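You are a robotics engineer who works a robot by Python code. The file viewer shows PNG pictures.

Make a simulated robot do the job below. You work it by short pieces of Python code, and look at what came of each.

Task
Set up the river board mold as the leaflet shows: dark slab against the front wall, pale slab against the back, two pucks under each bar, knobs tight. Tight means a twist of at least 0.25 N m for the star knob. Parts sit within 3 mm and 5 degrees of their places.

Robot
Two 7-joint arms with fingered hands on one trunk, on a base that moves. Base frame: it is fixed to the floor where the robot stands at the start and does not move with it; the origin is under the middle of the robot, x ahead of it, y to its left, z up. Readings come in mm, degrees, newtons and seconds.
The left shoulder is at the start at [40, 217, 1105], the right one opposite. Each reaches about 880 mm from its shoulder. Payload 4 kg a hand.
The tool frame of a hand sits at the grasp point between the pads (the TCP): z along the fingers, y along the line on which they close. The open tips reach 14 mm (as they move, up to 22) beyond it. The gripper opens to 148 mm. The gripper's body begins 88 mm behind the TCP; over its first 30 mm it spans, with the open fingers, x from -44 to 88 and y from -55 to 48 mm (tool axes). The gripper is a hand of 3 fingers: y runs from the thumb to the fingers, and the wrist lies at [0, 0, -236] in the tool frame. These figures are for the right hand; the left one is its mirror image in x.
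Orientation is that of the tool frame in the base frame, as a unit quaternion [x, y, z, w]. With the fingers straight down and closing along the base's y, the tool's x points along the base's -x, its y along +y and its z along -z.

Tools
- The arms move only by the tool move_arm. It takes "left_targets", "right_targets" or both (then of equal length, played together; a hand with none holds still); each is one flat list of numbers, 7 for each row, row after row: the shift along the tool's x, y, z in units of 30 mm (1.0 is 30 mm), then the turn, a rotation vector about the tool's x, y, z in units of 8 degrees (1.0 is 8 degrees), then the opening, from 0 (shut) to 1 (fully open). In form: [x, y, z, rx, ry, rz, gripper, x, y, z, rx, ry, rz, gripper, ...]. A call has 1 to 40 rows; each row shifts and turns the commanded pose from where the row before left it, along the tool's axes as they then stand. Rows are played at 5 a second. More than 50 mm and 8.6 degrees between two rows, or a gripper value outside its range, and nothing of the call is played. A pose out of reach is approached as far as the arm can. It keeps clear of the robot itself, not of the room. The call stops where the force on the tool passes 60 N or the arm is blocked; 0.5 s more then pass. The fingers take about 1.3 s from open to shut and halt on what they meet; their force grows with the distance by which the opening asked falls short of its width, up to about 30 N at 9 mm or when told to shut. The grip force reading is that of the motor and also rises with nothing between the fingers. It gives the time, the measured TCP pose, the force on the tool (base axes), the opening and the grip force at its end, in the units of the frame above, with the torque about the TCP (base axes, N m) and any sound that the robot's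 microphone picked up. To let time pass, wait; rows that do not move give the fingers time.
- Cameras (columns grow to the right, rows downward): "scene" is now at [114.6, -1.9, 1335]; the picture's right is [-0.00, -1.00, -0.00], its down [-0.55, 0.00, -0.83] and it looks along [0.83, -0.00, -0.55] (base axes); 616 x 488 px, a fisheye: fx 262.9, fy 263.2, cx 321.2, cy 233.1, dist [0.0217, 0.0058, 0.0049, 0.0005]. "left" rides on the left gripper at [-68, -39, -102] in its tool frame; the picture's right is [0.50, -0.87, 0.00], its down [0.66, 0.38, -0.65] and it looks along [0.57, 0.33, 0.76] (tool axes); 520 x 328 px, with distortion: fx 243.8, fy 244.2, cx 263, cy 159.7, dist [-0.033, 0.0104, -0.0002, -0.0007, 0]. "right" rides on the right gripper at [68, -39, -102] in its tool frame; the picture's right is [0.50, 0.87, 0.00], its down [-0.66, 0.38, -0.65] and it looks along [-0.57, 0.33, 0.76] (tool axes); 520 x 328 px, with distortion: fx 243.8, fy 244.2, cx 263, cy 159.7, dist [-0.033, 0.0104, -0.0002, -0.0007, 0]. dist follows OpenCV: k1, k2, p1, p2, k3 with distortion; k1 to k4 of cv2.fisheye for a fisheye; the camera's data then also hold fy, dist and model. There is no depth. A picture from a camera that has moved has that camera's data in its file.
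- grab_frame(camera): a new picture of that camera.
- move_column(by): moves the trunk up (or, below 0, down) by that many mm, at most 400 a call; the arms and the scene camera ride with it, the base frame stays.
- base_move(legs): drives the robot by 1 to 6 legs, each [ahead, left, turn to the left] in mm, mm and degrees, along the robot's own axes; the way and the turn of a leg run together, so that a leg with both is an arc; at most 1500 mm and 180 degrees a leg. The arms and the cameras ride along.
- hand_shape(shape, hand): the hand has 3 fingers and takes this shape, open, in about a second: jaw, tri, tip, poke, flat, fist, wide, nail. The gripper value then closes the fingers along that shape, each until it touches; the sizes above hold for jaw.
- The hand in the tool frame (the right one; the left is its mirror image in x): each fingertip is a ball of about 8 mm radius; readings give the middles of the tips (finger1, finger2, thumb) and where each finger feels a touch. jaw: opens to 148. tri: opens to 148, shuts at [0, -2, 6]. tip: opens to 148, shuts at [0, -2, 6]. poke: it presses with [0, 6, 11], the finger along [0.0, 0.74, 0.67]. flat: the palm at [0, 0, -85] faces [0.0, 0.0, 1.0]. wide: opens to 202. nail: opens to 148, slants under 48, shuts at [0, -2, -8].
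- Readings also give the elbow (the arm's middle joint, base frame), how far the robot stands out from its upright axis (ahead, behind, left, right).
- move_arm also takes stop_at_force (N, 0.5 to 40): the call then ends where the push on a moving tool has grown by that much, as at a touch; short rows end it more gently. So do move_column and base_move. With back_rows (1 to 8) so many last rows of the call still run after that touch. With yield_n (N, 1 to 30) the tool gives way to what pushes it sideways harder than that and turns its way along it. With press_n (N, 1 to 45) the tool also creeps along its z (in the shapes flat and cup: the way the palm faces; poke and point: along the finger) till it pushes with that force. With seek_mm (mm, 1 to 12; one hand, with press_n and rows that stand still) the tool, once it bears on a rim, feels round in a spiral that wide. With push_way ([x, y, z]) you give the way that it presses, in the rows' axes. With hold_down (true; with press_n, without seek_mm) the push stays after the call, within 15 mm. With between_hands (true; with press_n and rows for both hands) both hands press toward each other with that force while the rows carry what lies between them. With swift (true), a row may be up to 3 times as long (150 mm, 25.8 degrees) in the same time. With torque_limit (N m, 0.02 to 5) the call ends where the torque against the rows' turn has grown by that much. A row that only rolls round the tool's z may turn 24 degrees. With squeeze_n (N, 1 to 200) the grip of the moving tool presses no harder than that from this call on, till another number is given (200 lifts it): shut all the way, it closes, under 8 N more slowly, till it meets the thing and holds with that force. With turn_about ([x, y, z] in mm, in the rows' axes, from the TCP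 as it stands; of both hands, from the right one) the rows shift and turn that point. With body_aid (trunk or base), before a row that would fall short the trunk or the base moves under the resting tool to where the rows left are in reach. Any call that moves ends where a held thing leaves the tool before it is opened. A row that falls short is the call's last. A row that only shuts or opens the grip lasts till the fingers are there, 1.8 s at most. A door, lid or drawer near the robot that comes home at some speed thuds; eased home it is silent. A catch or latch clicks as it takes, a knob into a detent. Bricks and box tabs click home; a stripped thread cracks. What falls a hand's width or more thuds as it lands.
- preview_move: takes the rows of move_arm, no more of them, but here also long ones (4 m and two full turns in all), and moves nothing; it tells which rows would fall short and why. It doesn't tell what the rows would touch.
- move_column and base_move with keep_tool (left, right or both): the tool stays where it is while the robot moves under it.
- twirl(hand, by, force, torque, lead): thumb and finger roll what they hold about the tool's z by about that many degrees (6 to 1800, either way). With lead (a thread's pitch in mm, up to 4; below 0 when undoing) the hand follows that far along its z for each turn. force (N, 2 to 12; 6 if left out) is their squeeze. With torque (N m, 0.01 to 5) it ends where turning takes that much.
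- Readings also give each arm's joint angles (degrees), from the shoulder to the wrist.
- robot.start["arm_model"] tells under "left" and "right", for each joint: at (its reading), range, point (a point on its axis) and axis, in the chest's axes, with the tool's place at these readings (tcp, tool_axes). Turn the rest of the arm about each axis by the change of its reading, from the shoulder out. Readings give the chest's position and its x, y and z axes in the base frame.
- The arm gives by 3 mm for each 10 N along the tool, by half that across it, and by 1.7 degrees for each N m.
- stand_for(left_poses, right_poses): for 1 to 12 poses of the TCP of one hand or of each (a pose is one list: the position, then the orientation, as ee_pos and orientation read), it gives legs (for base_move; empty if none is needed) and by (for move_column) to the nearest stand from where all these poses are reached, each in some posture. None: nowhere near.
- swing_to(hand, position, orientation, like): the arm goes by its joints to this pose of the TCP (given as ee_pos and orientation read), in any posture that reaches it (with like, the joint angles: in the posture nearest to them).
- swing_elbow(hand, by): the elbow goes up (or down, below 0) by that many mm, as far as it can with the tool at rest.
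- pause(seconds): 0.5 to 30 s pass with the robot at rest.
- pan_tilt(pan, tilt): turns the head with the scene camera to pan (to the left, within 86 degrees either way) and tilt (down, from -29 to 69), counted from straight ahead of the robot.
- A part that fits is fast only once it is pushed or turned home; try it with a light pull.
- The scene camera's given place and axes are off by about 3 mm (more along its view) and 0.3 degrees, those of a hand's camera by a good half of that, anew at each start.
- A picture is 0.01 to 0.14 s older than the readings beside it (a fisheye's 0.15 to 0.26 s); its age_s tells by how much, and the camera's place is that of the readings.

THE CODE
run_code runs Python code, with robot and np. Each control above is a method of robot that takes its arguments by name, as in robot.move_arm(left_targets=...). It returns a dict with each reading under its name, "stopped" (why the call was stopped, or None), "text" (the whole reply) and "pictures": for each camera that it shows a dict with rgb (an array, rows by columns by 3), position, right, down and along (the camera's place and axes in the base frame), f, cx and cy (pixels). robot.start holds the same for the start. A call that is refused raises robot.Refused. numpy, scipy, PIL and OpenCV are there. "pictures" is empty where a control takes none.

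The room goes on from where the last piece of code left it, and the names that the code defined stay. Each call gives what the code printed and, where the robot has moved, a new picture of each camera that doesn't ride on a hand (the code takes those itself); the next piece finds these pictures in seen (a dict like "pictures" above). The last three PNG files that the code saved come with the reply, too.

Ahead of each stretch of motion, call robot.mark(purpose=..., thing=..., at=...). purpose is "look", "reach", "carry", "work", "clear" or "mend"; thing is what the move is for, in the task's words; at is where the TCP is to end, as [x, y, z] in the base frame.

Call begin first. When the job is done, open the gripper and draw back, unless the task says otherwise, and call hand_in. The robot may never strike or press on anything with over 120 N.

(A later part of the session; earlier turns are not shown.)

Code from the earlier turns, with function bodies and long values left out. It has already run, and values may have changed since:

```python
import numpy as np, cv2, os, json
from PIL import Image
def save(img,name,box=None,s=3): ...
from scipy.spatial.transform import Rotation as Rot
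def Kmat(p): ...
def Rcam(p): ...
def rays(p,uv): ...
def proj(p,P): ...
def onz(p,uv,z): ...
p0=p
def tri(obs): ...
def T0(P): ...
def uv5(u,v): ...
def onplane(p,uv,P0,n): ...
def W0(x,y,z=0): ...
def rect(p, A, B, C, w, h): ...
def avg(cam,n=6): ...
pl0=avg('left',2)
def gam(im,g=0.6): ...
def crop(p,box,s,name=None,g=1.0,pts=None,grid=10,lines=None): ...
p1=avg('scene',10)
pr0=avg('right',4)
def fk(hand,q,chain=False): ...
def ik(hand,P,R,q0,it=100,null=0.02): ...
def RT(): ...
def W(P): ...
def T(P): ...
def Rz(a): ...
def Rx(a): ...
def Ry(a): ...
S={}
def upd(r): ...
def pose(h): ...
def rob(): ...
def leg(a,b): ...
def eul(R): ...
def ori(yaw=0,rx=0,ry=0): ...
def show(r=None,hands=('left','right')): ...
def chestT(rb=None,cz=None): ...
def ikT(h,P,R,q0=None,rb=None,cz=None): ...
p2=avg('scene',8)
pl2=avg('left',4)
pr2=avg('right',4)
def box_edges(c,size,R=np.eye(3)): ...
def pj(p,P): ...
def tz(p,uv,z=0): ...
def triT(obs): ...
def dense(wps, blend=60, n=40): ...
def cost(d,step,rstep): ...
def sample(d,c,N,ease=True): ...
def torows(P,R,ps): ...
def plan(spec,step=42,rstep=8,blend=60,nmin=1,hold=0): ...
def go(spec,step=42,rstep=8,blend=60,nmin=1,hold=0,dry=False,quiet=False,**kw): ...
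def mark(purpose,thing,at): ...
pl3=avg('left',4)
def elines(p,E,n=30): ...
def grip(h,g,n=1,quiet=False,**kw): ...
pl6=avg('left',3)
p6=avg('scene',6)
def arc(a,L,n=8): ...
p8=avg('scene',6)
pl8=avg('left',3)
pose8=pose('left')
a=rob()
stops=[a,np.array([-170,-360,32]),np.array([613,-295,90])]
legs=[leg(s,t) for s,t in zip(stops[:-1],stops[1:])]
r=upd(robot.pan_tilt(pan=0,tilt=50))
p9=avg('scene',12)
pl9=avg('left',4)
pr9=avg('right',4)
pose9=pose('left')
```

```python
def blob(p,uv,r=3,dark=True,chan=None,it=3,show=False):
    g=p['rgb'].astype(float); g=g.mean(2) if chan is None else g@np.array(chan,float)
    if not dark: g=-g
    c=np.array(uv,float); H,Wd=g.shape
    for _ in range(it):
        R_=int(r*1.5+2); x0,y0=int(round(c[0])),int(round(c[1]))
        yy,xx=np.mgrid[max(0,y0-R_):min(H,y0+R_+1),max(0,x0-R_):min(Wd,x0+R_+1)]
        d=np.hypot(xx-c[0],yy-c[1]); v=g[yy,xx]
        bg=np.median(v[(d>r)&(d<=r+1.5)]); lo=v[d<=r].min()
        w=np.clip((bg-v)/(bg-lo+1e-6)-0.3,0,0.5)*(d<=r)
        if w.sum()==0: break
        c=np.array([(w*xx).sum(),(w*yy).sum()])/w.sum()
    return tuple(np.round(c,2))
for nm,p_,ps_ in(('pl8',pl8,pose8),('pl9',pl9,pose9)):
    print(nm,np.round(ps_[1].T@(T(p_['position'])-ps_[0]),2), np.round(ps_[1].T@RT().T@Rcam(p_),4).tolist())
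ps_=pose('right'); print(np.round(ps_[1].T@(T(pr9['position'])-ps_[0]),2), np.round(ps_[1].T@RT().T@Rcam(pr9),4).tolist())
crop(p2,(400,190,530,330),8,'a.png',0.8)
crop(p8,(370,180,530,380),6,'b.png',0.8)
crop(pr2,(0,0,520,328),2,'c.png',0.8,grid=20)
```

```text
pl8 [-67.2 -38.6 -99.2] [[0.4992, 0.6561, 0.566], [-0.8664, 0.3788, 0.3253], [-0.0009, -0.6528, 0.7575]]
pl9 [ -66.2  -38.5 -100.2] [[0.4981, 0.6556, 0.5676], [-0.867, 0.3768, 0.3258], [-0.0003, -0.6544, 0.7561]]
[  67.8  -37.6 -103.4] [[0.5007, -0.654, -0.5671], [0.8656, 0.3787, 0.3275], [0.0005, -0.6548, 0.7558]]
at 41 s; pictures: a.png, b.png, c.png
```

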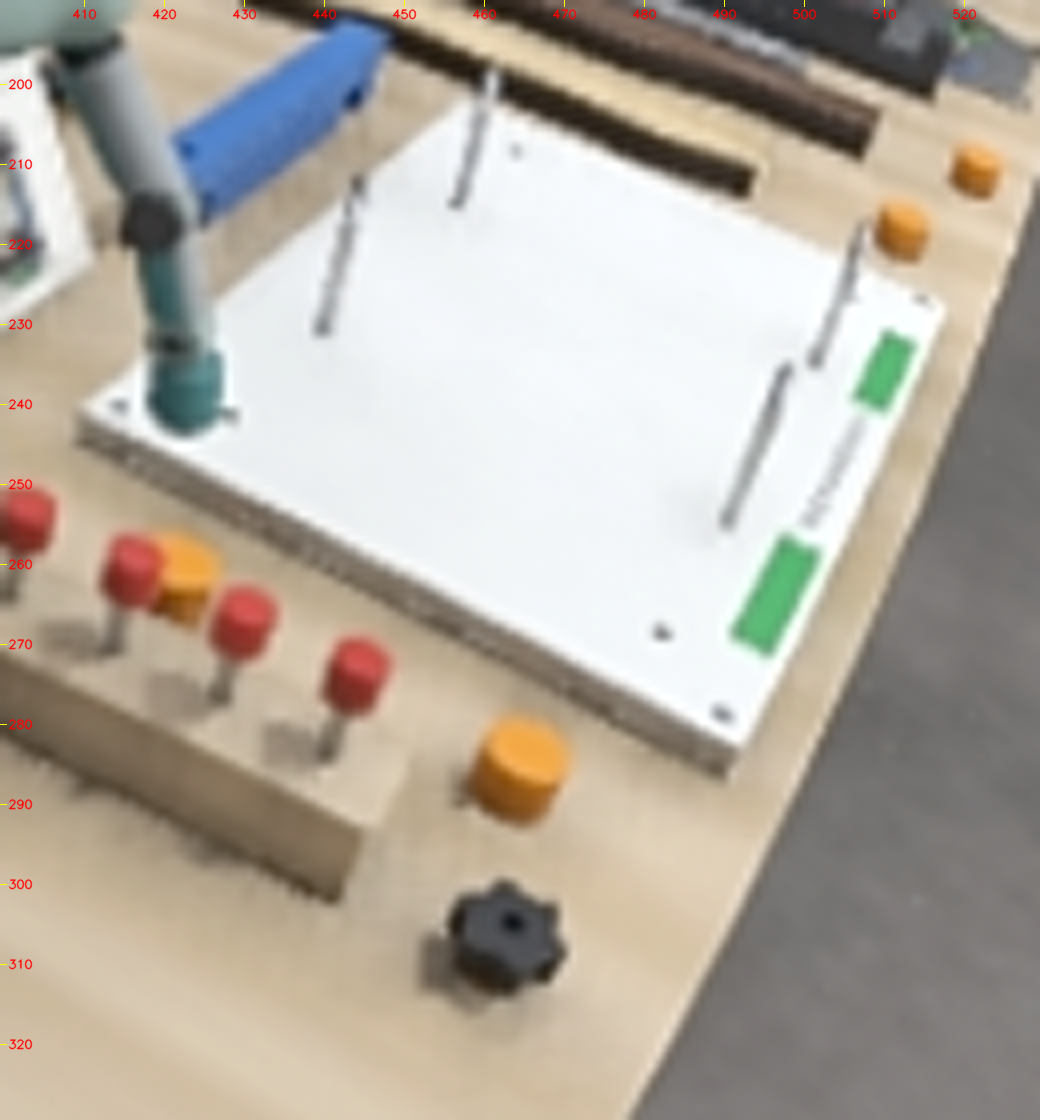

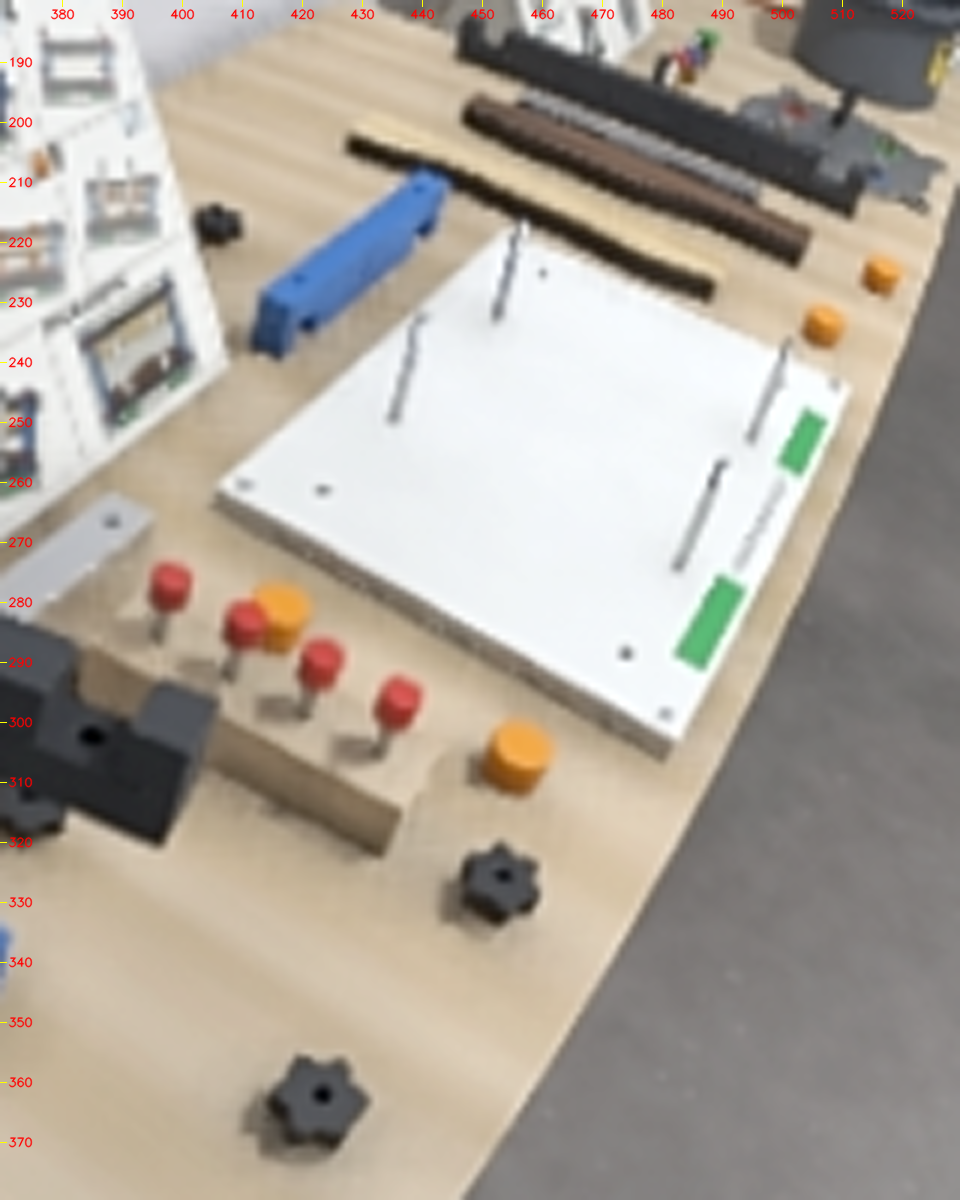

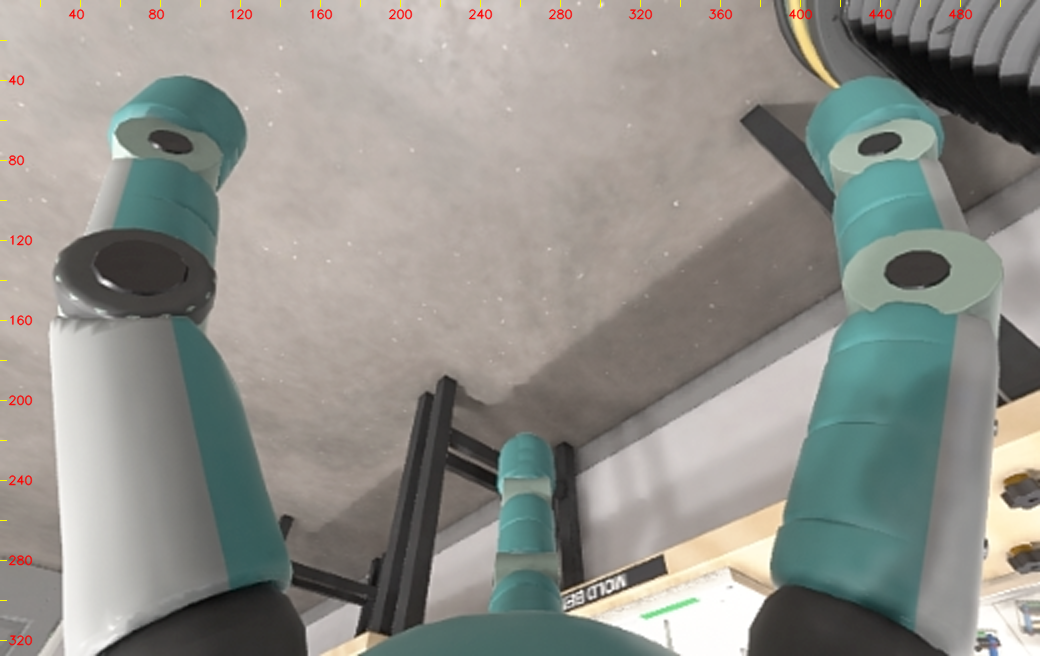

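```python
from scipy.optimize import least_squares
PIC={'p0':('scene',p0),'p1':('scene',p1),'p2':('scene',p2),'p8':('scene',p8),'p9':('scene',p9),'p6':('scene',p6),
     'pl2':('left',pl2),'pl3':('left',pl3),'pl6':('left',pl6),'pl8':('left',pl8),'pl9':('left',pl9),'pr0':('right',pr0),'pr9':('right',pr9)}
OBS=[]
def ob(name,pic,uv,r=None,sig=0.35,**kw):
    if r: 
        u2=blob(PIC[pic][1],uv,r,**kw)
        if np.hypot(u2[0]-uv[0],u2[1]-uv[1])>1.3: print('far',name,pic,uv,u2)
        uv=u2
    OBS.append((name,pic,np.array(uv,float),sig))
for a in [('hFL','p9',(240.7,289.3),3),('hFR','p9',(399.5,288.3),3),('hBR','p9',(385.8,223.3),3),('hBL','pl9',(419.3,74.3),5),('hBR','pr9',(386.7,210.5),3),
 ('hFL','p2',(482,268.5),2.5),('hBR','p2',(464,208.2),2),('hFL','p8',(474,288.4),2.5),('hBL','p8',(423.3,261.2),2.5),('hBR','p8',(460,225),2),
 ('sFL','p9',(225.5,303),3),('sFR','p9',(415.3,301.3),3),('sBR','p9',(394.2,213.5),2.5),('sBL','pl9',(448,37),6),('sBR','pr9',(363,216),3),
 ('sFL','p2',(489.7,278.6),2.5),('sBL','p2',(414.4,240.2),2.5),('sFL','p8',(480.5,298.5),2.5),('sBL','p8',(410.3,260.3),2.5),
 ('k2h1','p9',(493.7,194),2.2),('k2h2','p9',(516.3,233),2.2),('k2h1','pr9',(178.3,188.5),4),('k2h2','pr9',(215.5,112),5),
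 ('b2h1','p9',(471,197.3),2.2),('b2h2','p9',(494.3,244.5),2.5),('b2h1','pr9',(221.5,194),3.5),('b2h2','pr9',(274.3,116.5),5),
 ('e2hL','p9',(310.8,189.2),2.5),('e2hR','p9',(379,189.5),2.5),('e2hR','pr9',(355.7,247.3),3),('e2hR','pl9',(512,210.5),3.5),('e2hL','p8',(419.3,226.3),2),('e2hL','p2',(423,208.2),2),
 ('e1hN','p2',(361,308.8),2.5),('e1hN','pl2',(331,148),5),('e1hN','pr0',(304.4,301),2.5),('e1hN','p0',(388.3,225.7),2),('e1hN','p9',(127.5,229.3),2),
 ('e1hF','p2',(302.1,266.4),2.5),('e1hF','pl2',(189.2,182.7),4),('e1hF','p0',(333.6,210.8),2),('e1hF','p1',(94.7,248.4),2),
 ('kn1','p2',(378.3,290.7),2.2),('kn1','pl2',(299.2,76.7),6),('kn1','pl8',(405.3,73.5),5),('kn1','p9',(156.5,229),2),
 ('kn2','p2',(463.6,304.7),2.2),('kn2','p8',(453.5,325.5),2.2),('kn2','pl8',(467,162),3.5),('kn2','p9',(167.2,289),2.2),
 ('kn3','p8',(423.3,362),2.5),('kn3','pl8',(373.5,178.5),3.5),('kn3','p9',(122.3,282.5),2.2),
 ('b1hL','p2',(348.8,276.3),2.5),('b1hL','pl2',(226.7,104.7),5.5),('b1hR','p2',(391.5,246.3),2.2),('b1hR','p8',(388.2,266.5),2.2),
 ('w6','pl6',(333.3,237.3),8),('w6','p6',(242.2,249.5),2.2),('w9','pl9',(338.7,237.3),8),('w9','p9',(192,204.7),3.5)]:
    ob(*a)
for a in [('cFL','p9',(219.8,308.3)),('cFR','p9',(420.7,306.2)),('cBR','p9',(397.5,211)),('cBL','pl9',(458.5,21.5)),('cBR','pr9',(354,216.3)),('cFL','p2',(492.3,282.7)),('cFR','p2',(517.8,228.3)),('cBL','p2',(409,240.8)),('cFL','p8',(482.7,303)),('cFR','p8',(511.5,244.2)),('cBL','p8',(405.5,261)),
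 ('stBL0','p9',(287.3,223.4)),('stBR0','p9',(351.9,223)),('stFL0','p9',(281.6,290.2)),('stFR0','p9',(359.2,290)),
 ('stBL0','p2',(439.7,230.8)),('stBR0','p2',(456.5,214.8)),('stFL0','p2',(490.3,255)),('stFR0','p2',(501.3,234.8)),
 ('stBL0','p8',(435.1,249.5)),('stBR0','p8',(452.3,232.7)),('stFL0','p8',(482.5,274.3)),('stFR0','p8',(494.7,253))]:
    ob(*a,sig=0.6)
CAL={c:np.zeros(6) for c in('scene','left','right')}
def corr(p,c,extra=None):
    c=np.array(c,float) if extra is None else c+extra
    q=dict(p); R=Rcam(p); U,_,Vt=np.linalg.svd(R); R=U@Vt
    q['position']=np.array(p['position'])+R@c[:3]; R2=R@Rot.from_rotvec(np.radians(c[3:])).as_matrix()
    q['right'],q['down'],q['along']=R2.T; return q
PT={}
def BA(extra=None,verbose=True):
    global PT
    names=sorted({o[0] for o in OBS if sum(x[0]==o[0] for x in OBS)>1}); pics=sorted({o[1] for o in OBS}); cams=['scene','left','right']
    X0=[PT[n] if n in PT else triT([(PIC[o[1]][1],o[2]) for o in OBS if o[0]==n])[0] for n in names]
    by={pc:[o for o in OBS if o[1]==pc and o[0] in names] for pc in pics}
    ni={n:i for i,n in enumerate(names)}
    def un(x): return x[:18].reshape(3,6),x[18:18+6*len(pics)].reshape(-1,6),x[18+6*len(pics):].reshape(-1,3)
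    def res(x,raw=False):
        C,E,X=un(x); out=[]; rr=[]
        for j,pc in enumerate(pics):
            if not by[pc]: continue
            cam,p=PIC[pc]; q=corr(p,C[cams.index(cam)],E[j])
            e=pj(q,X[[ni[o[0]] for o in by[pc]]])-np.array([o[2] for o in by[pc]])
            rr+=[(o[0],pc,ee) for o,ee in zip(by[pc],e)]
            out.append((e/np.array([o[3] for o in by[pc]])[:,None]).ravel())
        if raw: return rr
        out.append((C/np.array([[3,3,4,.3,.3,.3],[1.7,1.7,2.3,.17,.17,.17],[1.7,1.7,2.3,.17,.17,.17]])).ravel())
        out.append((E/np.array([.6,.6,.6,.08,.08,.08])).ravel())
        if extra: out.append(np.array(extra({n:X[i] for n,i in ni.items()})))
        return np.concatenate(out)
    x0=np.r_[np.concatenate([CAL[c] for c in cams]),np.zeros(6*len(pics)),np.ravel(X0)]
    s=least_squares(res,x0,loss='soft_l1',f_scale=2,max_nfev=30)
    C,E,X=un(s.x); cov=np.linalg.inv(s.jac.T@s.jac); sd=np.sqrt(np.diag(cov))
    for i,c in enumerate(cams): CAL[c]=C[i]; print(c,np.round(C[i],2).tolist(),'+-',np.round(sd[6*i:6*i+6],2).tolist())
    PT.update({n:X[i] for n,i in ni.items()})
    rr=res(s.x,True); print('rms',np.sqrt(np.mean([e@e for _,_,e in rr])/2).round(2),[(n,p,e.round(1).tolist()) for n,p,e in rr if e@e>.8])
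    if verbose:
        for n in names: print(n,PT[n],un(sd)[2][ni[n]])
    return {pc:E[j] for j,pc in enumerate(pics)}
def ex1(X):
    zs=np.array([X[n][2] for n in X if n[0] in 'hsc' and n[1:3] in('FL','FR','BL','BR') or (n.startswith('st') and n.endswith('0'))])
    return (zs-zs.mean())/0.3
EP=BA(ex1)
```

```text
far e1hN p0 (388.3, 225.7) (np.float64(388.89), np.float64(224.26))
scene [0.06, -1.3, -0.3, 0.13, 0.15, -0.29] +- [1.47, 1.63, 1.59, 0.11, 0.09, 0.09]
left [0.38, 2.54, 0.98, -0.11, 0.17, 0.05] +- [0.83, 1.37, 1.49, 0.16, 0.12, 0.13]
right [-0.52, -1.05, 0.65, 0.07, -0.07, 0.04] +- [1.39, 1.49, 1.84, 0.14, 0.14, 0.13]
rms 0.18 [('e1hN', 'p0', [-0.2, 1.0])]
b1hL [145.2 338.6  19.1] [0.9 0.9 2.1]
b1hR [343.9 339.3  16.2] [15.8  8.4 13.3]
b2h1 [1124.9  379.1   20. ] [1.4 2.2 2.5]
b2h2 [1122.2  183.9   20.6] [1.4 1.5 2.4]
cBL [409.7 313.   20.3] [1.2 1.  1.8]
cBR [850.  311.3  20.3] [1.7 1.7 1.8]
cFL [408.6  22.6  20.4] [1.4 1.3 1.8]
cFR [846.1  21.3  20.4] [1.8 1.6 1.8]
e1hF [ 63.7 428.1  45.2] [0.9 1.1 1.9]
e1hN [ 64.3 231.8  46.3] [0.8 0.7 1.8]
e2hL [605.4 372.8  46. ] [1.3 1.4 2.1]
e2hR [800.  371.1  46.7] [1.3 1.3 1.9]
hBL [451.1 265.2  20.4] [1.1 0.8 1.8]
hBR [805.8 263.7  20.4] [1.3 1.2 1.8]
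hFL [450.2  70.3  20.4] [1.  1.  1.8]
k2h1 [1203.9  372.2   46.3] [1.6 2.6 2.6]
k2h2 [1202.3  201.8   47.4] [1.5 1.8 2.8]
kn1 [154.7 249.6  23.9] [0.7 0.6 1.9]
kn2 [262.9  60.7  24.1] [0.9 0.9 1.8]
kn3 [113.1  68.6  23.8] [0.9 0.9 1.8]
sBL [421.1 301.3  20.4] [1.  0.9 1.8]
sBR [836.4 300.1  20.4] [1.3 1.3 1.8]
sFL [419.7  35.5  20.5] [1.1 1.  1.8]
stBL0 [544.  266.   20.4] [1.6 1.5 1.8]
stBR0 [714.  265.7  20.4] [1.8 1.7 1.8]
stFL0 [543.   70.2  20.4] [1.4 1.3 1.8]
stFR0 [713.   69.2  20.4] [1.6 1.5 1.8]
w6 [-18.7 596.6  44.6] [1.6 1.  1.9]
w9 [398.8 123.7 232. ] [1.  0.8 1.7]
at 41 s; pictures: none, as the robot has not moved
```

```python
from scipy.ndimage import map_coordinates, gaussian_filter
from matplotlib.path import Path as MPath
```

```text
Traceback (most recent call last):
  File "code30", line 3, in <module>
    from matplotlib.path import Path as MPath
ModuleNotFoundError: No module named 'matplotlib'
at 41 s; pictures: none, as the robot has not moved
```

```python
from scipy.ndimage import map_coordinates, gaussian_filter
def inpoly(poly,Q):
    x,y=Q[...,0],Q[...,1]; ins=np.zeros(x.shape,bool)
    for (a,b),(c,d) in zip(poly,np.roll(poly,-1,0)):
        if b!=d: ins^=((b>y)!=(d>y))&(x<(c-a)*(y-b)/(d-b)+a)
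    return ins
class Prism:
    # polygon in the axes ax=(i,j), drawn out along k from lo to hi
    def __init__(s,poly,ax,lo,hi,holes=(),smooth=False):
        s.poly=np.array(poly,float); s.ax=ax; s.k=3-sum(ax); s.lo,s.hi=lo,hi; s.E=[]
        def P(q,t): v=np.zeros(3); v[list(ax)]=q; v[s.k]=t; return v
        n=len(poly)
        for i in range(n):
            a,b,c=s.poly[i],s.poly[(i+1)%n],s.poly[i-1]
            s.E+=[(P(a,lo),P(b,lo)),(P(a,hi),P(b,hi))]
            u=(b-a)/np.linalg.norm(b-a); v=(a-c)/np.linalg.norm(a-c)
            if u@v<0.8: s.E.append((P(a,lo),P(a,hi)))
        for c,r in holes:
            t=np.linspace(0,2*np.pi,17); q=np.array(c)+r*np.c_[np.cos(t),np.sin(t),0*t]
            s.E+=list(zip(q[:-1],q[1:]))
    def inside(s,Q): return inpoly(s.poly,Q[...,list(s.ax)])&(Q[...,s.k]>s.lo)&(Q[...,s.k]<s.hi)
    def pts(s,d=4):
        P=[];D=[]
        for a,b in s.E:
            L=np.linalg.norm(b-a); n=max(1,int(L/d))
            for t in (np.arange(n)+.5)/n: P.append(a+t*(b-a)); D.append((b-a)/L)
        return np.array(P),np.array(D)
def wall_model(L,W_=25,H=45,pin=177.5,nw=26,nh=22.5,up=True,holes=()):
    a,b,e=pin-nw/2,pin+nw/2,L/2
    poly=[(-e,0),(e,0),(e,H),(b,H),(b,H-nh),(a,H-nh),(a,H),(-a,H),(-a,H-nh),(-b,H-nh),(-b,H),(-e,H)]
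    if not up: poly=[(x,H-z) for x,z in poly]
    return Prism(poly,(0,2),-W_/2,W_/2,holes)
def C(p,cam): return corr(p,CAL[cam])
def shot(cam,n=4): return C(avg(cam,n),cam)
def visible(m,P,R,p,Q,occ=()):
    cam=R.T@(T(p['position'])-P); d=cam-Q; d/=np.linalg.norm(d,axis=1)[:,None]
    ts=np.r_[0.6,1.2,np.arange(2,90,2.)]
    v=~m.inside(Q[:,None]+d[:,None]*ts[None,:,None]).any(1)
    for mo,Po,Ro in occ:
        ts=np.arange(1.5,250,2.); X=(Q[:,None]+d[:,None]*ts[None,:,None])@R.T+P
        v&=~mo.inside((X-Po)@Ro).any(1)
    return v
def handmask(p):
    f=p['rgb'].astype(float); r,g,b=f[...,0],f[...,1],f[...,2]
    m=(g-r>10)&(b-g<14)&((g-r)/(g+1)>0.09)
    m=cv2.morphologyEx(m.astype(np.uint8),cv2.MORPH_OPEN,np.ones((2,2),np.uint8))
    return cv2.dilate(m,np.ones((7,7),np.uint8))>0
def fit(m,P,R,pics,free=(1,1,1,1,1,1),rad=(5,3,2,1.5),d=4,occ=(),sel=None,thr=3.,prior=(10,10,10,5,5,5),verbose=True,wts=None):
    Q,D=m.pts(d); P=np.array(P,float); P0,R0=P.copy(),R.copy(); fr=np.array(free,bool)
    if sel is not None: k=sel(Q); Q,D=Q[k],D[k]
    ims=[(gaussian_filter(255*(p['rgb']/255.)**0.8,(0.6,0.6,0)),handmask(p)) for p in pics]
    x=np.zeros(6)
    def ps(x): return P0+x[:3],Rot.from_rotvec(np.radians(x[3:])).as_matrix()@R0
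    for rd in rad:
        P,R=ps(x); M=[]
        for ip,(p,(im,hm)) in enumerate(zip(pics,ims)):
            v=visible(m,P,R,p,Q,occ); q=Q[v]; u=pj(p,q@R.T+P); u2=pj(p,(q+D[v]*.5)@R.T+P)
            H_,W_=hm.shape; ok=(u[:,0]>3)&(u[:,0]<W_-4)&(u[:,1]>3)&(u[:,1]<H_-4)&(np.linalg.norm(u2-u,axis=1)>.03)
            q,u,u2=q[ok],u[ok],u2[ok]
            ok=~hm[u[:,1].round().astype(int),u[:,0].round().astype(int)]; q,u,u2=q[ok],u[ok],u2[ok]
            if len(q)==0: continue
            t=u2-u; t/=np.linalg.norm(t,axis=1)[:,None]; n=np.c_[-t[:,1],t[:,0]]
            rr=rd*(1 if p.get('model')=='fisheye' else 1.6)
            s=np.arange(-rr-.5,rr+.51,.25); pr=0
            for o in(-.7,0,.7):
                X=u[:,None]+n[:,None]*s[None,:,None]+t[:,None]*o
                pr=pr+np.stack([map_coordinates(im[...,c],[X[...,1],X[...,0]],order=1,mode='nearest') for c in range(3)],-1)/3
            g=np.linalg.norm(pr[:,4:]-pr[:,:-4],axis=-1)/1.73; s2=s[2:-2]
            pk=np.zeros_like(g); pk[:,1:-1]=np.where((g[:,1:-1]>=g[:,2:])&(g[:,1:-1]>=g[:,:-2]),g[:,1:-1],0)
            j=np.argmax(np.sqrt(pk)*np.exp(-.5*(s2/(rr*.8))**2),1); i=np.arange(len(j)); gm=pk[i,j]; j=np.clip(j,1,len(s2)-2)
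            a,b,c=g[i,j-1],g[i,j],g[i,j+1]; off=s2[j]+.25*np.clip((a-c)/(2*(a-2*b+c)-1e-9),-1,1)
            ok=gm>thr; w=np.minimum(gm/20,1)**.5*(wts[ip] if wts else 1)
            M.append((p,q[ok],(u+n*off[:,None])[ok],n[ok],w[ok]))
        def res(y):
            z=x.copy(); z[fr]=y; P,R=ps(z)
            return np.concatenate([((pj(p,q@R.T+P)-u)*n).sum(1)*w for p,q,u,n,w in M]+[(z/np.array(prior))[fr]*.3])
        so=least_squares(res,x[fr],loss='cauchy',f_scale=max(.35,rd/5)); x[fr]=so.x
    P,R=ps(x)
    if verbose:
        e=res(x[fr]); sd=np.zeros(6); sd[fr]=np.sqrt(np.diag(np.linalg.inv(so.jac.T@so.jac)))*.5
        print('fit',P.round(1),'rx,ry,yaw',np.round(Rot.from_matrix(R).as_euler('zxy',degrees=True)[[1,2,0]],2).tolist(),'n',[len(k[1]) for k in M],'med',np.median(np.abs(e)).round(2),'sd',sd.round(2).tolist())
    return P,R
def overlay(p,objs,name,s=None,box=None,g=0.7,d=3,extra=None,occ=()):
    U=[]
    for m,P,R in objs:
        Q,_=m.pts(d); v=visible(m,np.array(P,float),R,p,Q,occ); U.append(pj(p,Q[v]@R.T+P))
    U=np.concatenate(U) if U else np.zeros((0,2)); H_,W_=p['rgb'].shape[:2]
    U=U[(U[:,0]>0)&(U[:,0]<W_)&(U[:,1]>0)&(U[:,1]<H_)]
    if box is None:
        box=(max(0,int(U[:,0].min())-15),max(0,int(U[:,1].min())-15),min(W_,int(U[:,0].max())+15),min(H_,int(U[:,1].max())+15))
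    if s is None: s=int(max(2,min(12,1200/(box[2]-box[0]),950/(box[3]-box[1]))))
    im=crop(p,box,s,None,g,grid=10 if s>3 else 20,pts=None if extra is None else pj(p,extra))
    for u,v in U: cv2.circle(im,(int(((u-box[0]+.5)*s-.5)*16),int(((v-box[1]+.5)*s-.5)*16)),14,(0,255,0),-1,cv2.LINE_AA,4)
    if name: Image.fromarray(im).save(name)
    return im
def CP(n): return corr(PIC[n][1],CAL[PIC[n][0]],EP.get(n))
c9,cl9,cr9,c2=CP('p9'),CP('pl9'),CP('pr9'),CP('p2')
for n,a,b in(('BL',(284.8,202.5),(444.3,211.3)),('BR',(354.6,202),(461.3,197.3)),('FL',(277.2,272),(497.8,234.8)),('FR',(363.8,271.3),(507.7,217.3))):
    print(n,triT([(c9,a),(c2,b)]))
LW=wall_model(420,holes=[((x,0,45),4.75) for x in(-85,85)]+[((x,0,22.5),4.5) for x in(-177.5,177.5)])
Pk2,Rk2=fit(LW,[1203,287,1],Rz(89.5),[c9,cr9],free=(1,1,1,0,0,1))
Pw,Rw=fit(LW,[313.8,124.5,187],Rz(-.8),[c9,cl9])
overlay(c9,[(LW,Pw,Rw)],'a.png'); overlay(cl9,[(LW,Pw,Rw)],'b.png'); overlay(cr9,[(LW,Pk2,Rk2)],'c.png');
```

```text
BL (array([544.4, 267.3,  96.2]), [array([ 0. , -0.4]), array([0.1, 0.2])])
BR (array([713.3, 264.9,  98.8]), [array([ 0.1, -0.5]), array([0.1, 0.3])])
FL (array([543.7,  71.3,  96.8]), [array([ 0.1, -0.3]), array([0.1, 0.2])])
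FR (array([712.6,  70.4,  96.7]), [array([ 0. , -0.2]), array([0. , 0.1])])
fit [1203.   288.1    1. ] rx,ry,yaw [0.0, 0.0, 89.48] n [428, 457] med 0.2 sd [0.06, 0.16, 0.18, 0.0, 0.0, 0.03]
fit [313.7 124.1 186.8] rx,ry,yaw [-0.4, 0.05, -0.29] n [322, 187] med 0.23 sd [0.17, 0.06, 0.12, 0.11, 0.05, 0.03]
at 41 s; pictures: a.png, b.png, c.png
```

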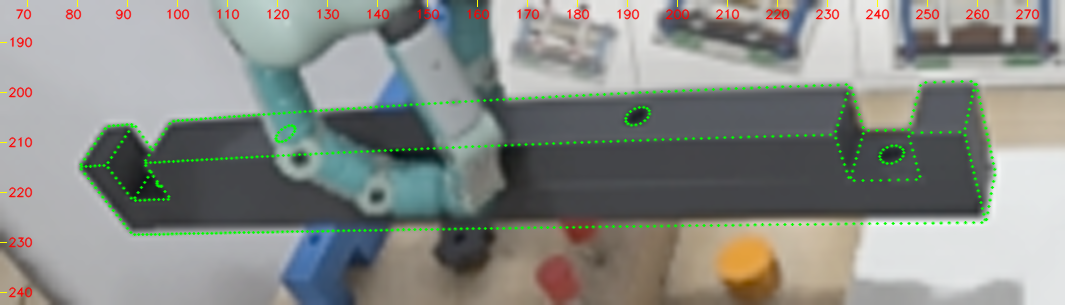

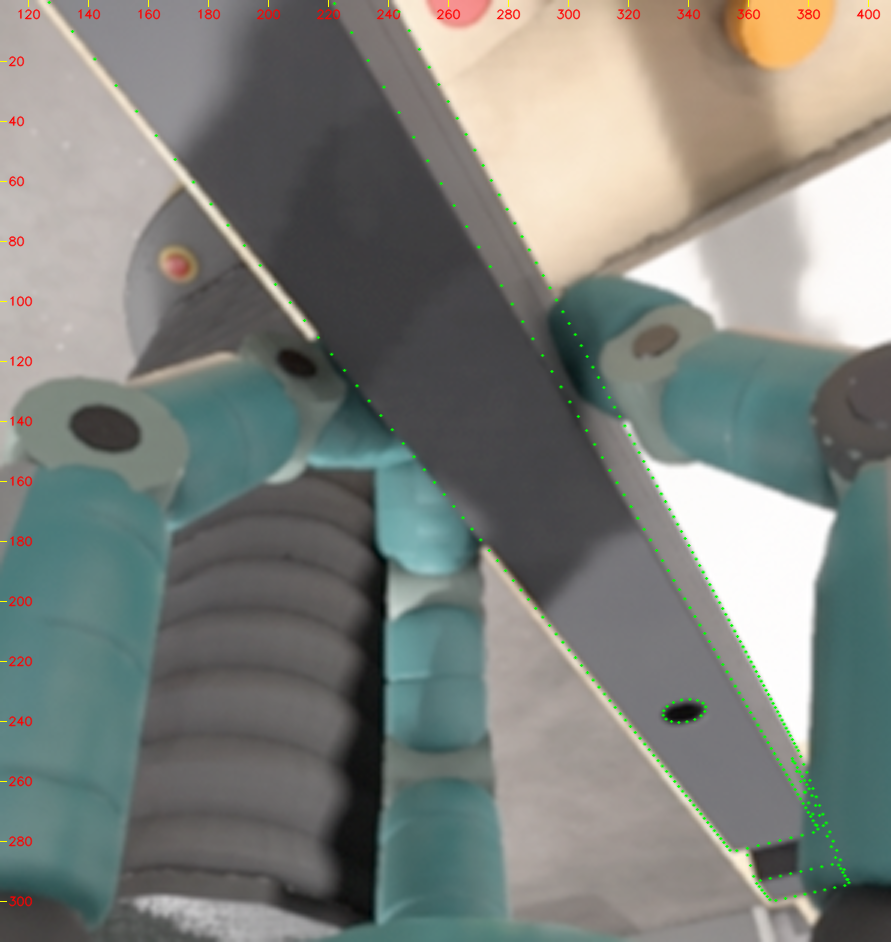

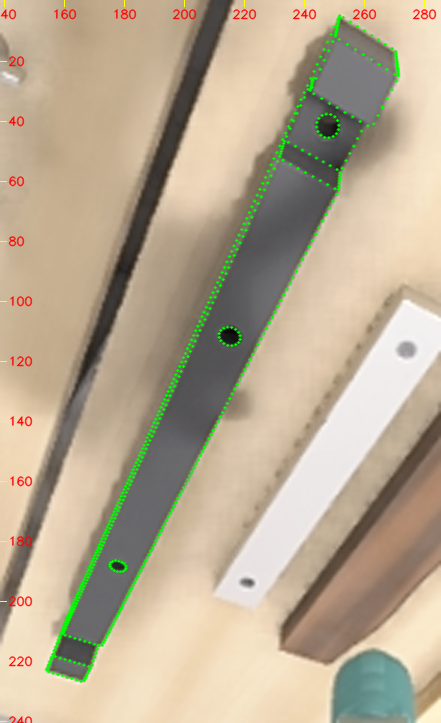

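```python
def avg(cam,n=6):
    rs=[robot.grab_frame(camera=cam) for _ in range(n)]; ps=[x['pictures'][cam] for x in rs]
    if 'left_ee_pos' in rs[-1]: upd(rs[-1])
    p=dict(ps[-1]); p['rgb']=np.clip(np.mean([q['rgb'].astype(float) for q in ps],0)+.5,0,255).astype(np.uint8)
    return p
rr=robot.grab_frame(camera='left'); print(rr['text'][:600])
for H in (42,43,44,45):
    m=wall_model(420,H=H,nh=H/2,holes=[((x,0,H),4.5) for x in(-85,85)]+[((x,0,H/2),4.3) for x in(-177.5,177.5)])
    print(H); fit(m,Pk2,Rk2,[c9,cr9],free=(1,1,1,0,0,1)); fit(m,Pw+[0,0,45-H],Rw,[c9,cl9])
print('green',tz(c9,[(247.2,299),(287.5,300),(287.3,307.7),(246.4,306.5),(353.5,299.3),(393.5,297.7),(394.5,305.5),(354.2,307.7)],20.4)-[628.5,167.7,20.4])
c,Rc=chestT(); print('cam in chest',Rc.T@(T(p9['position'])-c), 'ray',Rc.T@RT().T@rays(c9,[(321,333)])[0])
print(np.round(Rc.T@RT().T@rays(c9,[(321,333),(225,335),(192,400)]).T,3).T.tolist())
print(np.array(p0['position'])-robot.start['chest position'],np.round(rays(corr(p0,CAL['scene']),[(321,417)]),3).tolist())
crop(p9,(180,295,460,420),4,'a.png',0.5)
```

```text
taken
42
fit [1202.9  288.1    3.5] rx,ry,yaw [0.0, 0.0, 89.49] n [428, 454] med 0.12 sd [0.06, 0.12, 0.14, 0.0, 0.0, 0.03]
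fit [313.8 124.4 189.5] rx,ry,yaw [0.13, 0.05, -0.26] n [328, 188] med 0.19 sd [0.18, 0.07, 0.11, 0.12, 0.05, 0.03]
43
fit [1203.   288.     2.8] rx,ry,yaw [0.0, 0.0, 89.49] n [423, 455] med 0.14 sd [0.06, 0.13, 0.15, 0.0, 0.0, 0.03]
fit [313.8 124.3 188.7] rx,ry,yaw [-0.05, 0.05, -0.28] n [328, 187] med 0.18 sd [0.16, 0.06, 0.1, 0.11, 0.05, 0.03]
44
fit [1203.  288.    2.] rx,ry,yaw [0.0, 0.0, 89.48] n [426, 458] med 0.2 sd [0.06, 0.15, 0.17, 0.0, 0.0, 0.03]
fit [313.7 124.3 187.9] rx,ry,yaw [-0.23, 0.05, -0.29] n [330, 189] med 0.22 sd [0.16, 0.06, 0.11, 0.11, 0.05, 0.03]
45
fit [1203.   288.1    0.9] rx,ry,yaw [0.0, 0.0, 89.48] n [426, 457] med 0.2 sd [0.06, 0.17, 0.18, 0.0, 0.0, 0.03]
fit [313.7 124.1 186.9] rx,ry,yaw [-0.39, 0.04, -0.29] n [323, 187] med 0.23 sd [0.16, 0.06, 0.12, 0.11, 0.05, 0.03]
green [[-160.1 -120.3   -0. ]
 [ -71.2 -120.8   -0. ]
 [ -70.7 -138.9   -0. ]
 [-159.6 -138.3   -0. ]
 [  70.  -121.    -0. ]
 [ 158.8 -121.4   -0. ]
 [ 158.1 -140.2   -0. ]
 [  69.9 -140.8   -0. ]]
cam in chest [ 97.   -0.6 206.6] ray [ 0.3 -0.  -0.9]
[[0.316, -0.003, -0.949], [0.274, 0.343, -0.898], [0.023, 0.43, -0.903]]
[111.4  -0.6 230.9] [[0.294, -0.004, -0.956]]
at 41 s; pictures: a.png
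```

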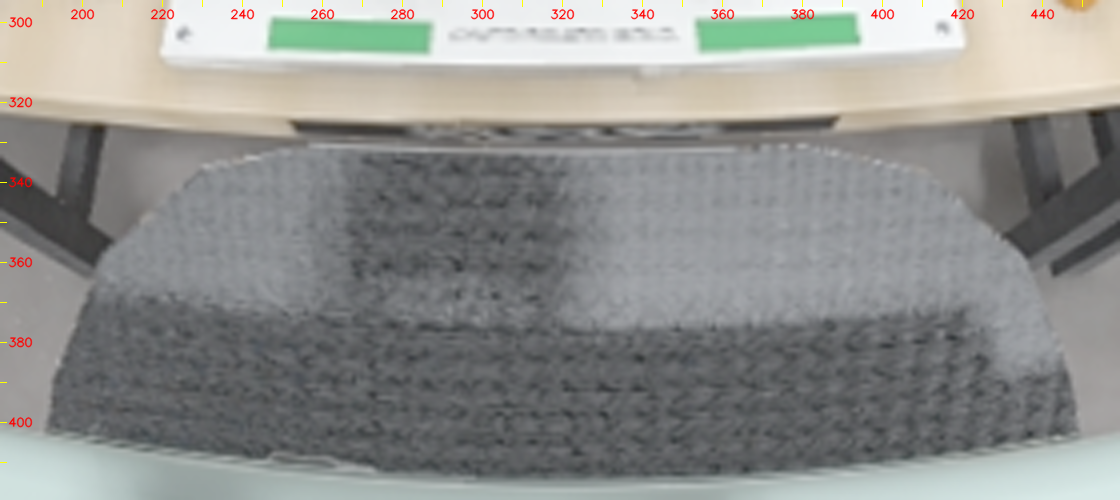

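```python
def silh(p,uvs,rbase):
    o=np.array(p['position'])[:2]-rbase[:2]
    for uv,d in zip(uvs,rays(p,uvs)):
        t=-(o@d[:2])/(d[:2]@d[:2]); q=o+t*d[:2]
        print(uv,'r',np.linalg.norm(q).round(),'dir',round(np.degrees(np.arctan2(q[1],q[0]))-rbase[2]),'z',(p['position'][2]+t*d[2]).round())
silh(pr0,[(388,5),(425,18),(470,52),(518,77)],np.array([2.4,.4,0]))
silh(pl0,[(332,95),(360,170),(395,235)],np.array([2.4,.4,0]))
silh(pr9,[(400,3),(450,35),(518,70)],np.array(S['robot x, y, heading']))
silh(pl9,[(153,100),(157,124),(238,290),(238,200),(152,298)],np.array(S['robot x, y, heading']))
LW=wall_model(420,H=42,nh=21,holes=[((x,0,42),4.5) for x in(-85,85)]+[((x,0,21),4.3) for x in(-177.5,177.5)])
class Multi(Prism):
    def __init__(s,parts,lines=()):
        s.parts=parts; s.E=[e for m in parts for e in m.E]+[(np.array(a,float),np.array(b,float)) for a,b in lines]
    def inside(s,Q): return np.any([m.inside(Q) for m in s.parts],0)
def loop(pts): return list(zip(pts,pts[1:]+pts[:1]))
PLATE=Multi([Prism([(-220,-145),(220,-145),(220,145),(-220,145)],(0,1),-18,0,holes=[((x,y,0),4.3) for x in(-177.5,177.5) for y in(-97.5,97.5)])],
   loop([(70,-121,0),(160,-121,0),(160,-139.5,0),(70,-139.5,0)])+loop([(-70,-121,0),(-160,-121,0),(-160,-139.5,0),(-70,-139.5,0)]))
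Pw,Rw=fit(LW,Pw+[0,0,3],Rw,[c9,cl9])
Pp,Rp=fit(PLATE,[628.5,167.7,20.4],Rz(-.25),[c9,cl9,cr9,c2],free=(1,1,1,0,0,1),occ=[(LW,Pw,Rw)])
overlay(c9,[(PLATE,Pp,Rp)],'a.png',g=1.5)
def rel(h,P,R,ps=None):
    Pt,Rt=ps or pose(h); return Rt.T@(P-Pt),Rt.T@R
def held(h,rl,ps=None):
    Pt,Rt=ps or pose(h); return Pt+Rt@rl[0],Rt@rl[1]
def tcp_for(rl,P,R):
    Rt=R@rl[1].T; return np.array(P)-Rt@rl[0],Rt
rl=rel('left',Pw,Rw); print(rl[0])
Pt,Rt=tcp_for(rl,Pp+Rp@[0,97.5,88],Rp); print(Pt,eul(Rt))
go({'left':[(Pt+[-60,-20,45],Rt),(Pt,Rt,None,.4)]},step=32,dry=True);
```

```text
(388, 5) r 201.0 dir 12 z -295.0
(425, 18) r 193.0 dir 13 z 51.0
(470, 52) r 226.0 dir 10 z 374.0
(518, 77) r 229.0 dir 10 z 555.0
(332, 95) r 149.0 dir 92 z -5.0
(360, 170) r 170.0 dir 90 z 540.0
(395, 235) r 153.0 dir 92 z 791.0
(400, 3) r 177.0 dir 15 z -122.0
(450, 35) r 209.0 dir 12 z 326.0
(518, 70) r 216.0 dir 11 z 618.0
(153, 100) r 245.0 dir 106 z 425.0
(157, 124) r 194.0 dir 112 z 498.0
(238, 290) r 141.0 dir -35 z 960.0
(238, 200) r 122.0 dir -37 z 702.0
(152, 298) r 35.0 dir -233 z 987.0
fit [313.8 124.4 189.5] rx,ry,yaw [0.13, 0.05, -0.26] n [328, 188] med 0.19 sd [0.18, 0.07, 0.11, 0.12, 0.05, 0.03]
fit [627.8 167.2  20.3] rx,ry,yaw [0.0, 0.0, -0.21] n [435, 224, 176, 423] med 0.19 sd [0.09, 0.08, 0.1, 0.0, 0.0, 0.02]
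[ 0.9 -8.9 28.9]
[627.3 255.8 137.2] [  0.1   0.1 179.2]
16 rows: every row is in reach
left fingertips at the last pose, as now bent (base frame): [[1308.0, -478.0, 996.0], [1320.0, -484.0, 996.0], [1331.0, -451.0, 992.0]]
at 41 s; pictures: scene, a.png
```

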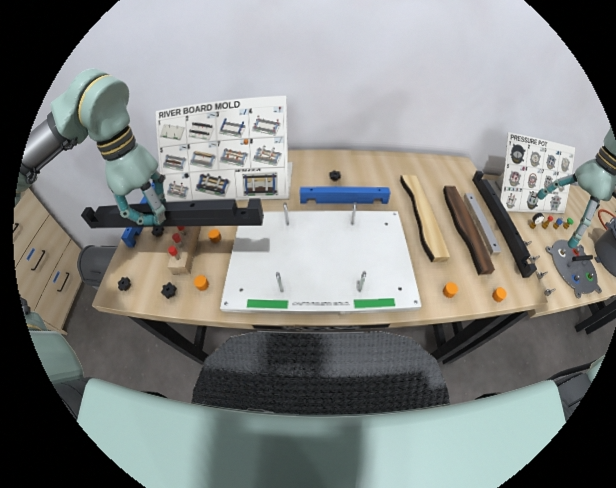

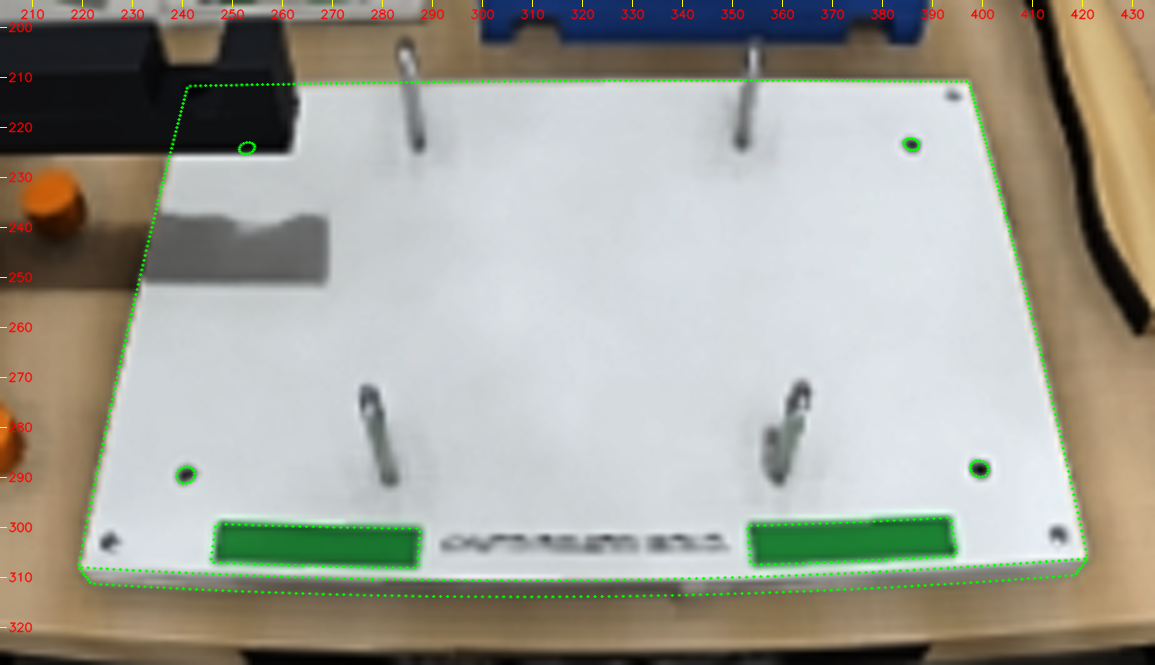

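```python
mark('carry','long wall (back)',Pt)
r=go({'left':[(Pt+[-60,-20,45],Rt),(Pt,Rt,None,.4)]},step=32)
cs=shot('scene',6); cl=shot('left',3)
Pw,Rw=held('left',rl); print('expected',Pw)
Pw,Rw=fit(LW,Pw,Rw,[cs,cl])
for pics in([cs],[cl],[cs,cl]):
    fit(LW,Pw,Rw,pics,free=(1,1,0,0,0,1))
    P_,R_=fit(PLATE,Pp,Rp,pics,free=(1,1,0,0,0,1),occ=[(LW,Pw,Rw)])
def studs(P,R): return np.array([P+R@[x,y,z] for x in(-85,85) for y in(-97.5,97.5) for z in(0,78)])
overlay(cs,[(LW,Pw,Rw),(PLATE,P_,R_)],'a.png',extra=studs(P_,R_)); overlay(cl,[(LW,Pw,Rw),(PLATE,P_,R_)],'b.png',extra=studs(P_,R_));
```

```text
stopped: None t 45.1
  > left_touch [[-5.6, 4.7, 3.8], [7.0, 4.2, 3.7], [-0.5, -22.2, 5.9]]
  > left joints allow a turn about the tool's z of [200.0, -160.0]
left T [626.9 254.9 137.9] rx,ry,yaw [  0.3   0.2 179.3] F [-0.7  0.6 -3.1] M [-0.01, 0.04, 0.01] open 31.3 grip 30.2
   q [97.3, 9.2, -92.7, 74.2, -118.5, 110.0, 29.8] elbow [383.1 110.4 369.1] tips [[-6.2, 8.9, 0.7], [6.9, 9.0, 1.2], [-0.3, -25.8, 4.7]]
expected [627.8 263.9 109. ]
fit [627.3 263.6 108. ] rx,ry,yaw [0.25, -0.23, -0.23] n [362, 191] med 0.19 sd [0.23, 0.07, 0.12, 0.12, 0.06, 0.03]
fit [627.  263.4 108. ] rx,ry,yaw [0.25, -0.23, -0.31] n [362] med 0.2 sd [0.24, 0.19, 0.0, 0.0, 0.0, 0.08]
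fit [627.9 166.2  20.3] rx,ry,yaw [0.0, 0.0, -0.2] n [461] med 0.2 sd [0.15, 0.15, 0.0, 0.0, 0.0, 0.05]
fit [630.3 263.5 108. ] rx,ry,yaw [0.25, -0.23, -0.24] n [195] med 0.13 sd [0.3, 0.04, 0.0, 0.0, 0.0, 0.03]
fit [629.5 166.8  20.3] rx,ry,yaw [0.0, 0.0, -0.44] n [127] med 0.19 sd [0.23, 0.11, 0.0, 0.0, 0.0, 0.07]
fit [627.2 263.6 108. ] rx,ry,yaw [0.25, -0.23, -0.23] n [362, 189] med 0.19 sd [0.23, 0.04, 0.0, 0.0, 0.0, 0.03]
fit [628.2 166.4  20.3] rx,ry,yaw [0.0, 0.0, -0.23] n [458, 131] med 0.25 sd [0.16, 0.13, 0.0, 0.0, 0.0, 0.05]
at 45 s; pictures: scene, a.png, b.png
```

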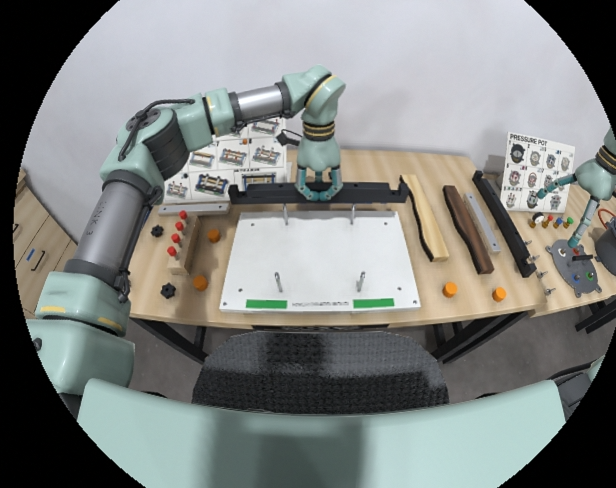

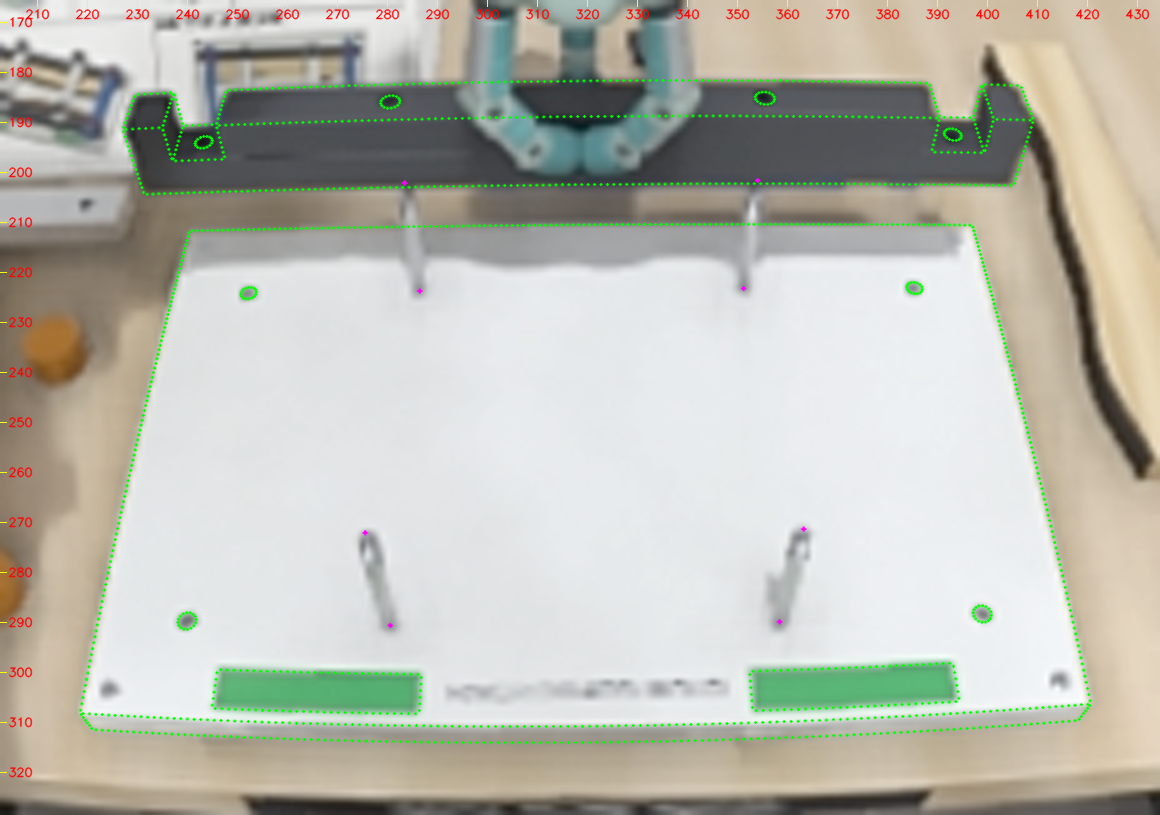

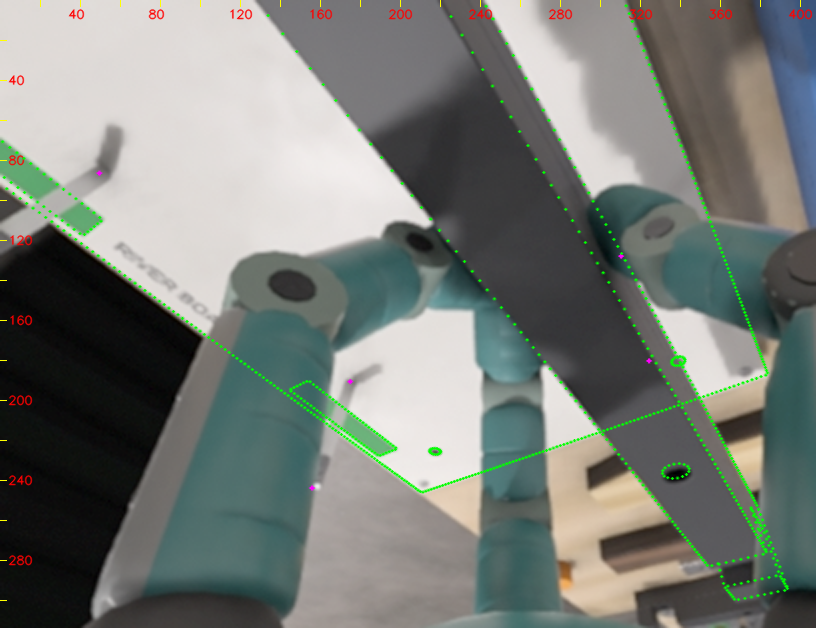

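```python
P,R=pose('left'); d=np.array([1.4,.5,0])
mark('carry','long wall (back)',P+d+[0,0,-88])
r=go({'left':[(P+d+[0,0,-5],R),(P+d+[0,0,-91],R)]},step=5,blend=0,stop_at_force=6)
cs=shot('scene',4); cl=shot('left',2)
Pw,Rw=held('left',rl); print('expected',Pw)
Pw,Rw=fit(LW,Pw,Rw,[cs,cl])
overlay(cs,[(LW,Pw,Rw)],'a.png'); overlay(cl,[(LW,Pw,Rw)],'b.png');
```

```text
stopped: None t 49.5
  > left_touch [[-6.6, 3.6, 3.2], [7.3, 3.8, 4.4], [-0.7, -21.5, 5.3]]
  > left joints allow a turn about the tool's z of [210.0, -160.0]
left T [628.7 255.9  51.1] rx,ry,yaw [  0.2   0.2 179.2] F [ 0.2 -1.5  0.5] M [-0.1, 0.02, -0.01] open 31.3 grip 29.9
   q [88.5, 8.8, -94.6, 73.8, -122.2, 102.2, 33.7] elbow [384.  113.2 316.3] tips [[-6.2, 8.9, 0.7], [6.9, 9.0, 1.2], [-0.3, -25.8, 4.7]]
expected [629.6 264.9  22.2]
fit [628.2 264.4  20.2] rx,ry,yaw [0.14, -0.25, -0.3] n [328, 182] med 0.16 sd [0.25, 0.14, 0.13, 0.22, 0.06, 0.03]
at 50 s; pictures: scene, a.png, b.png
```

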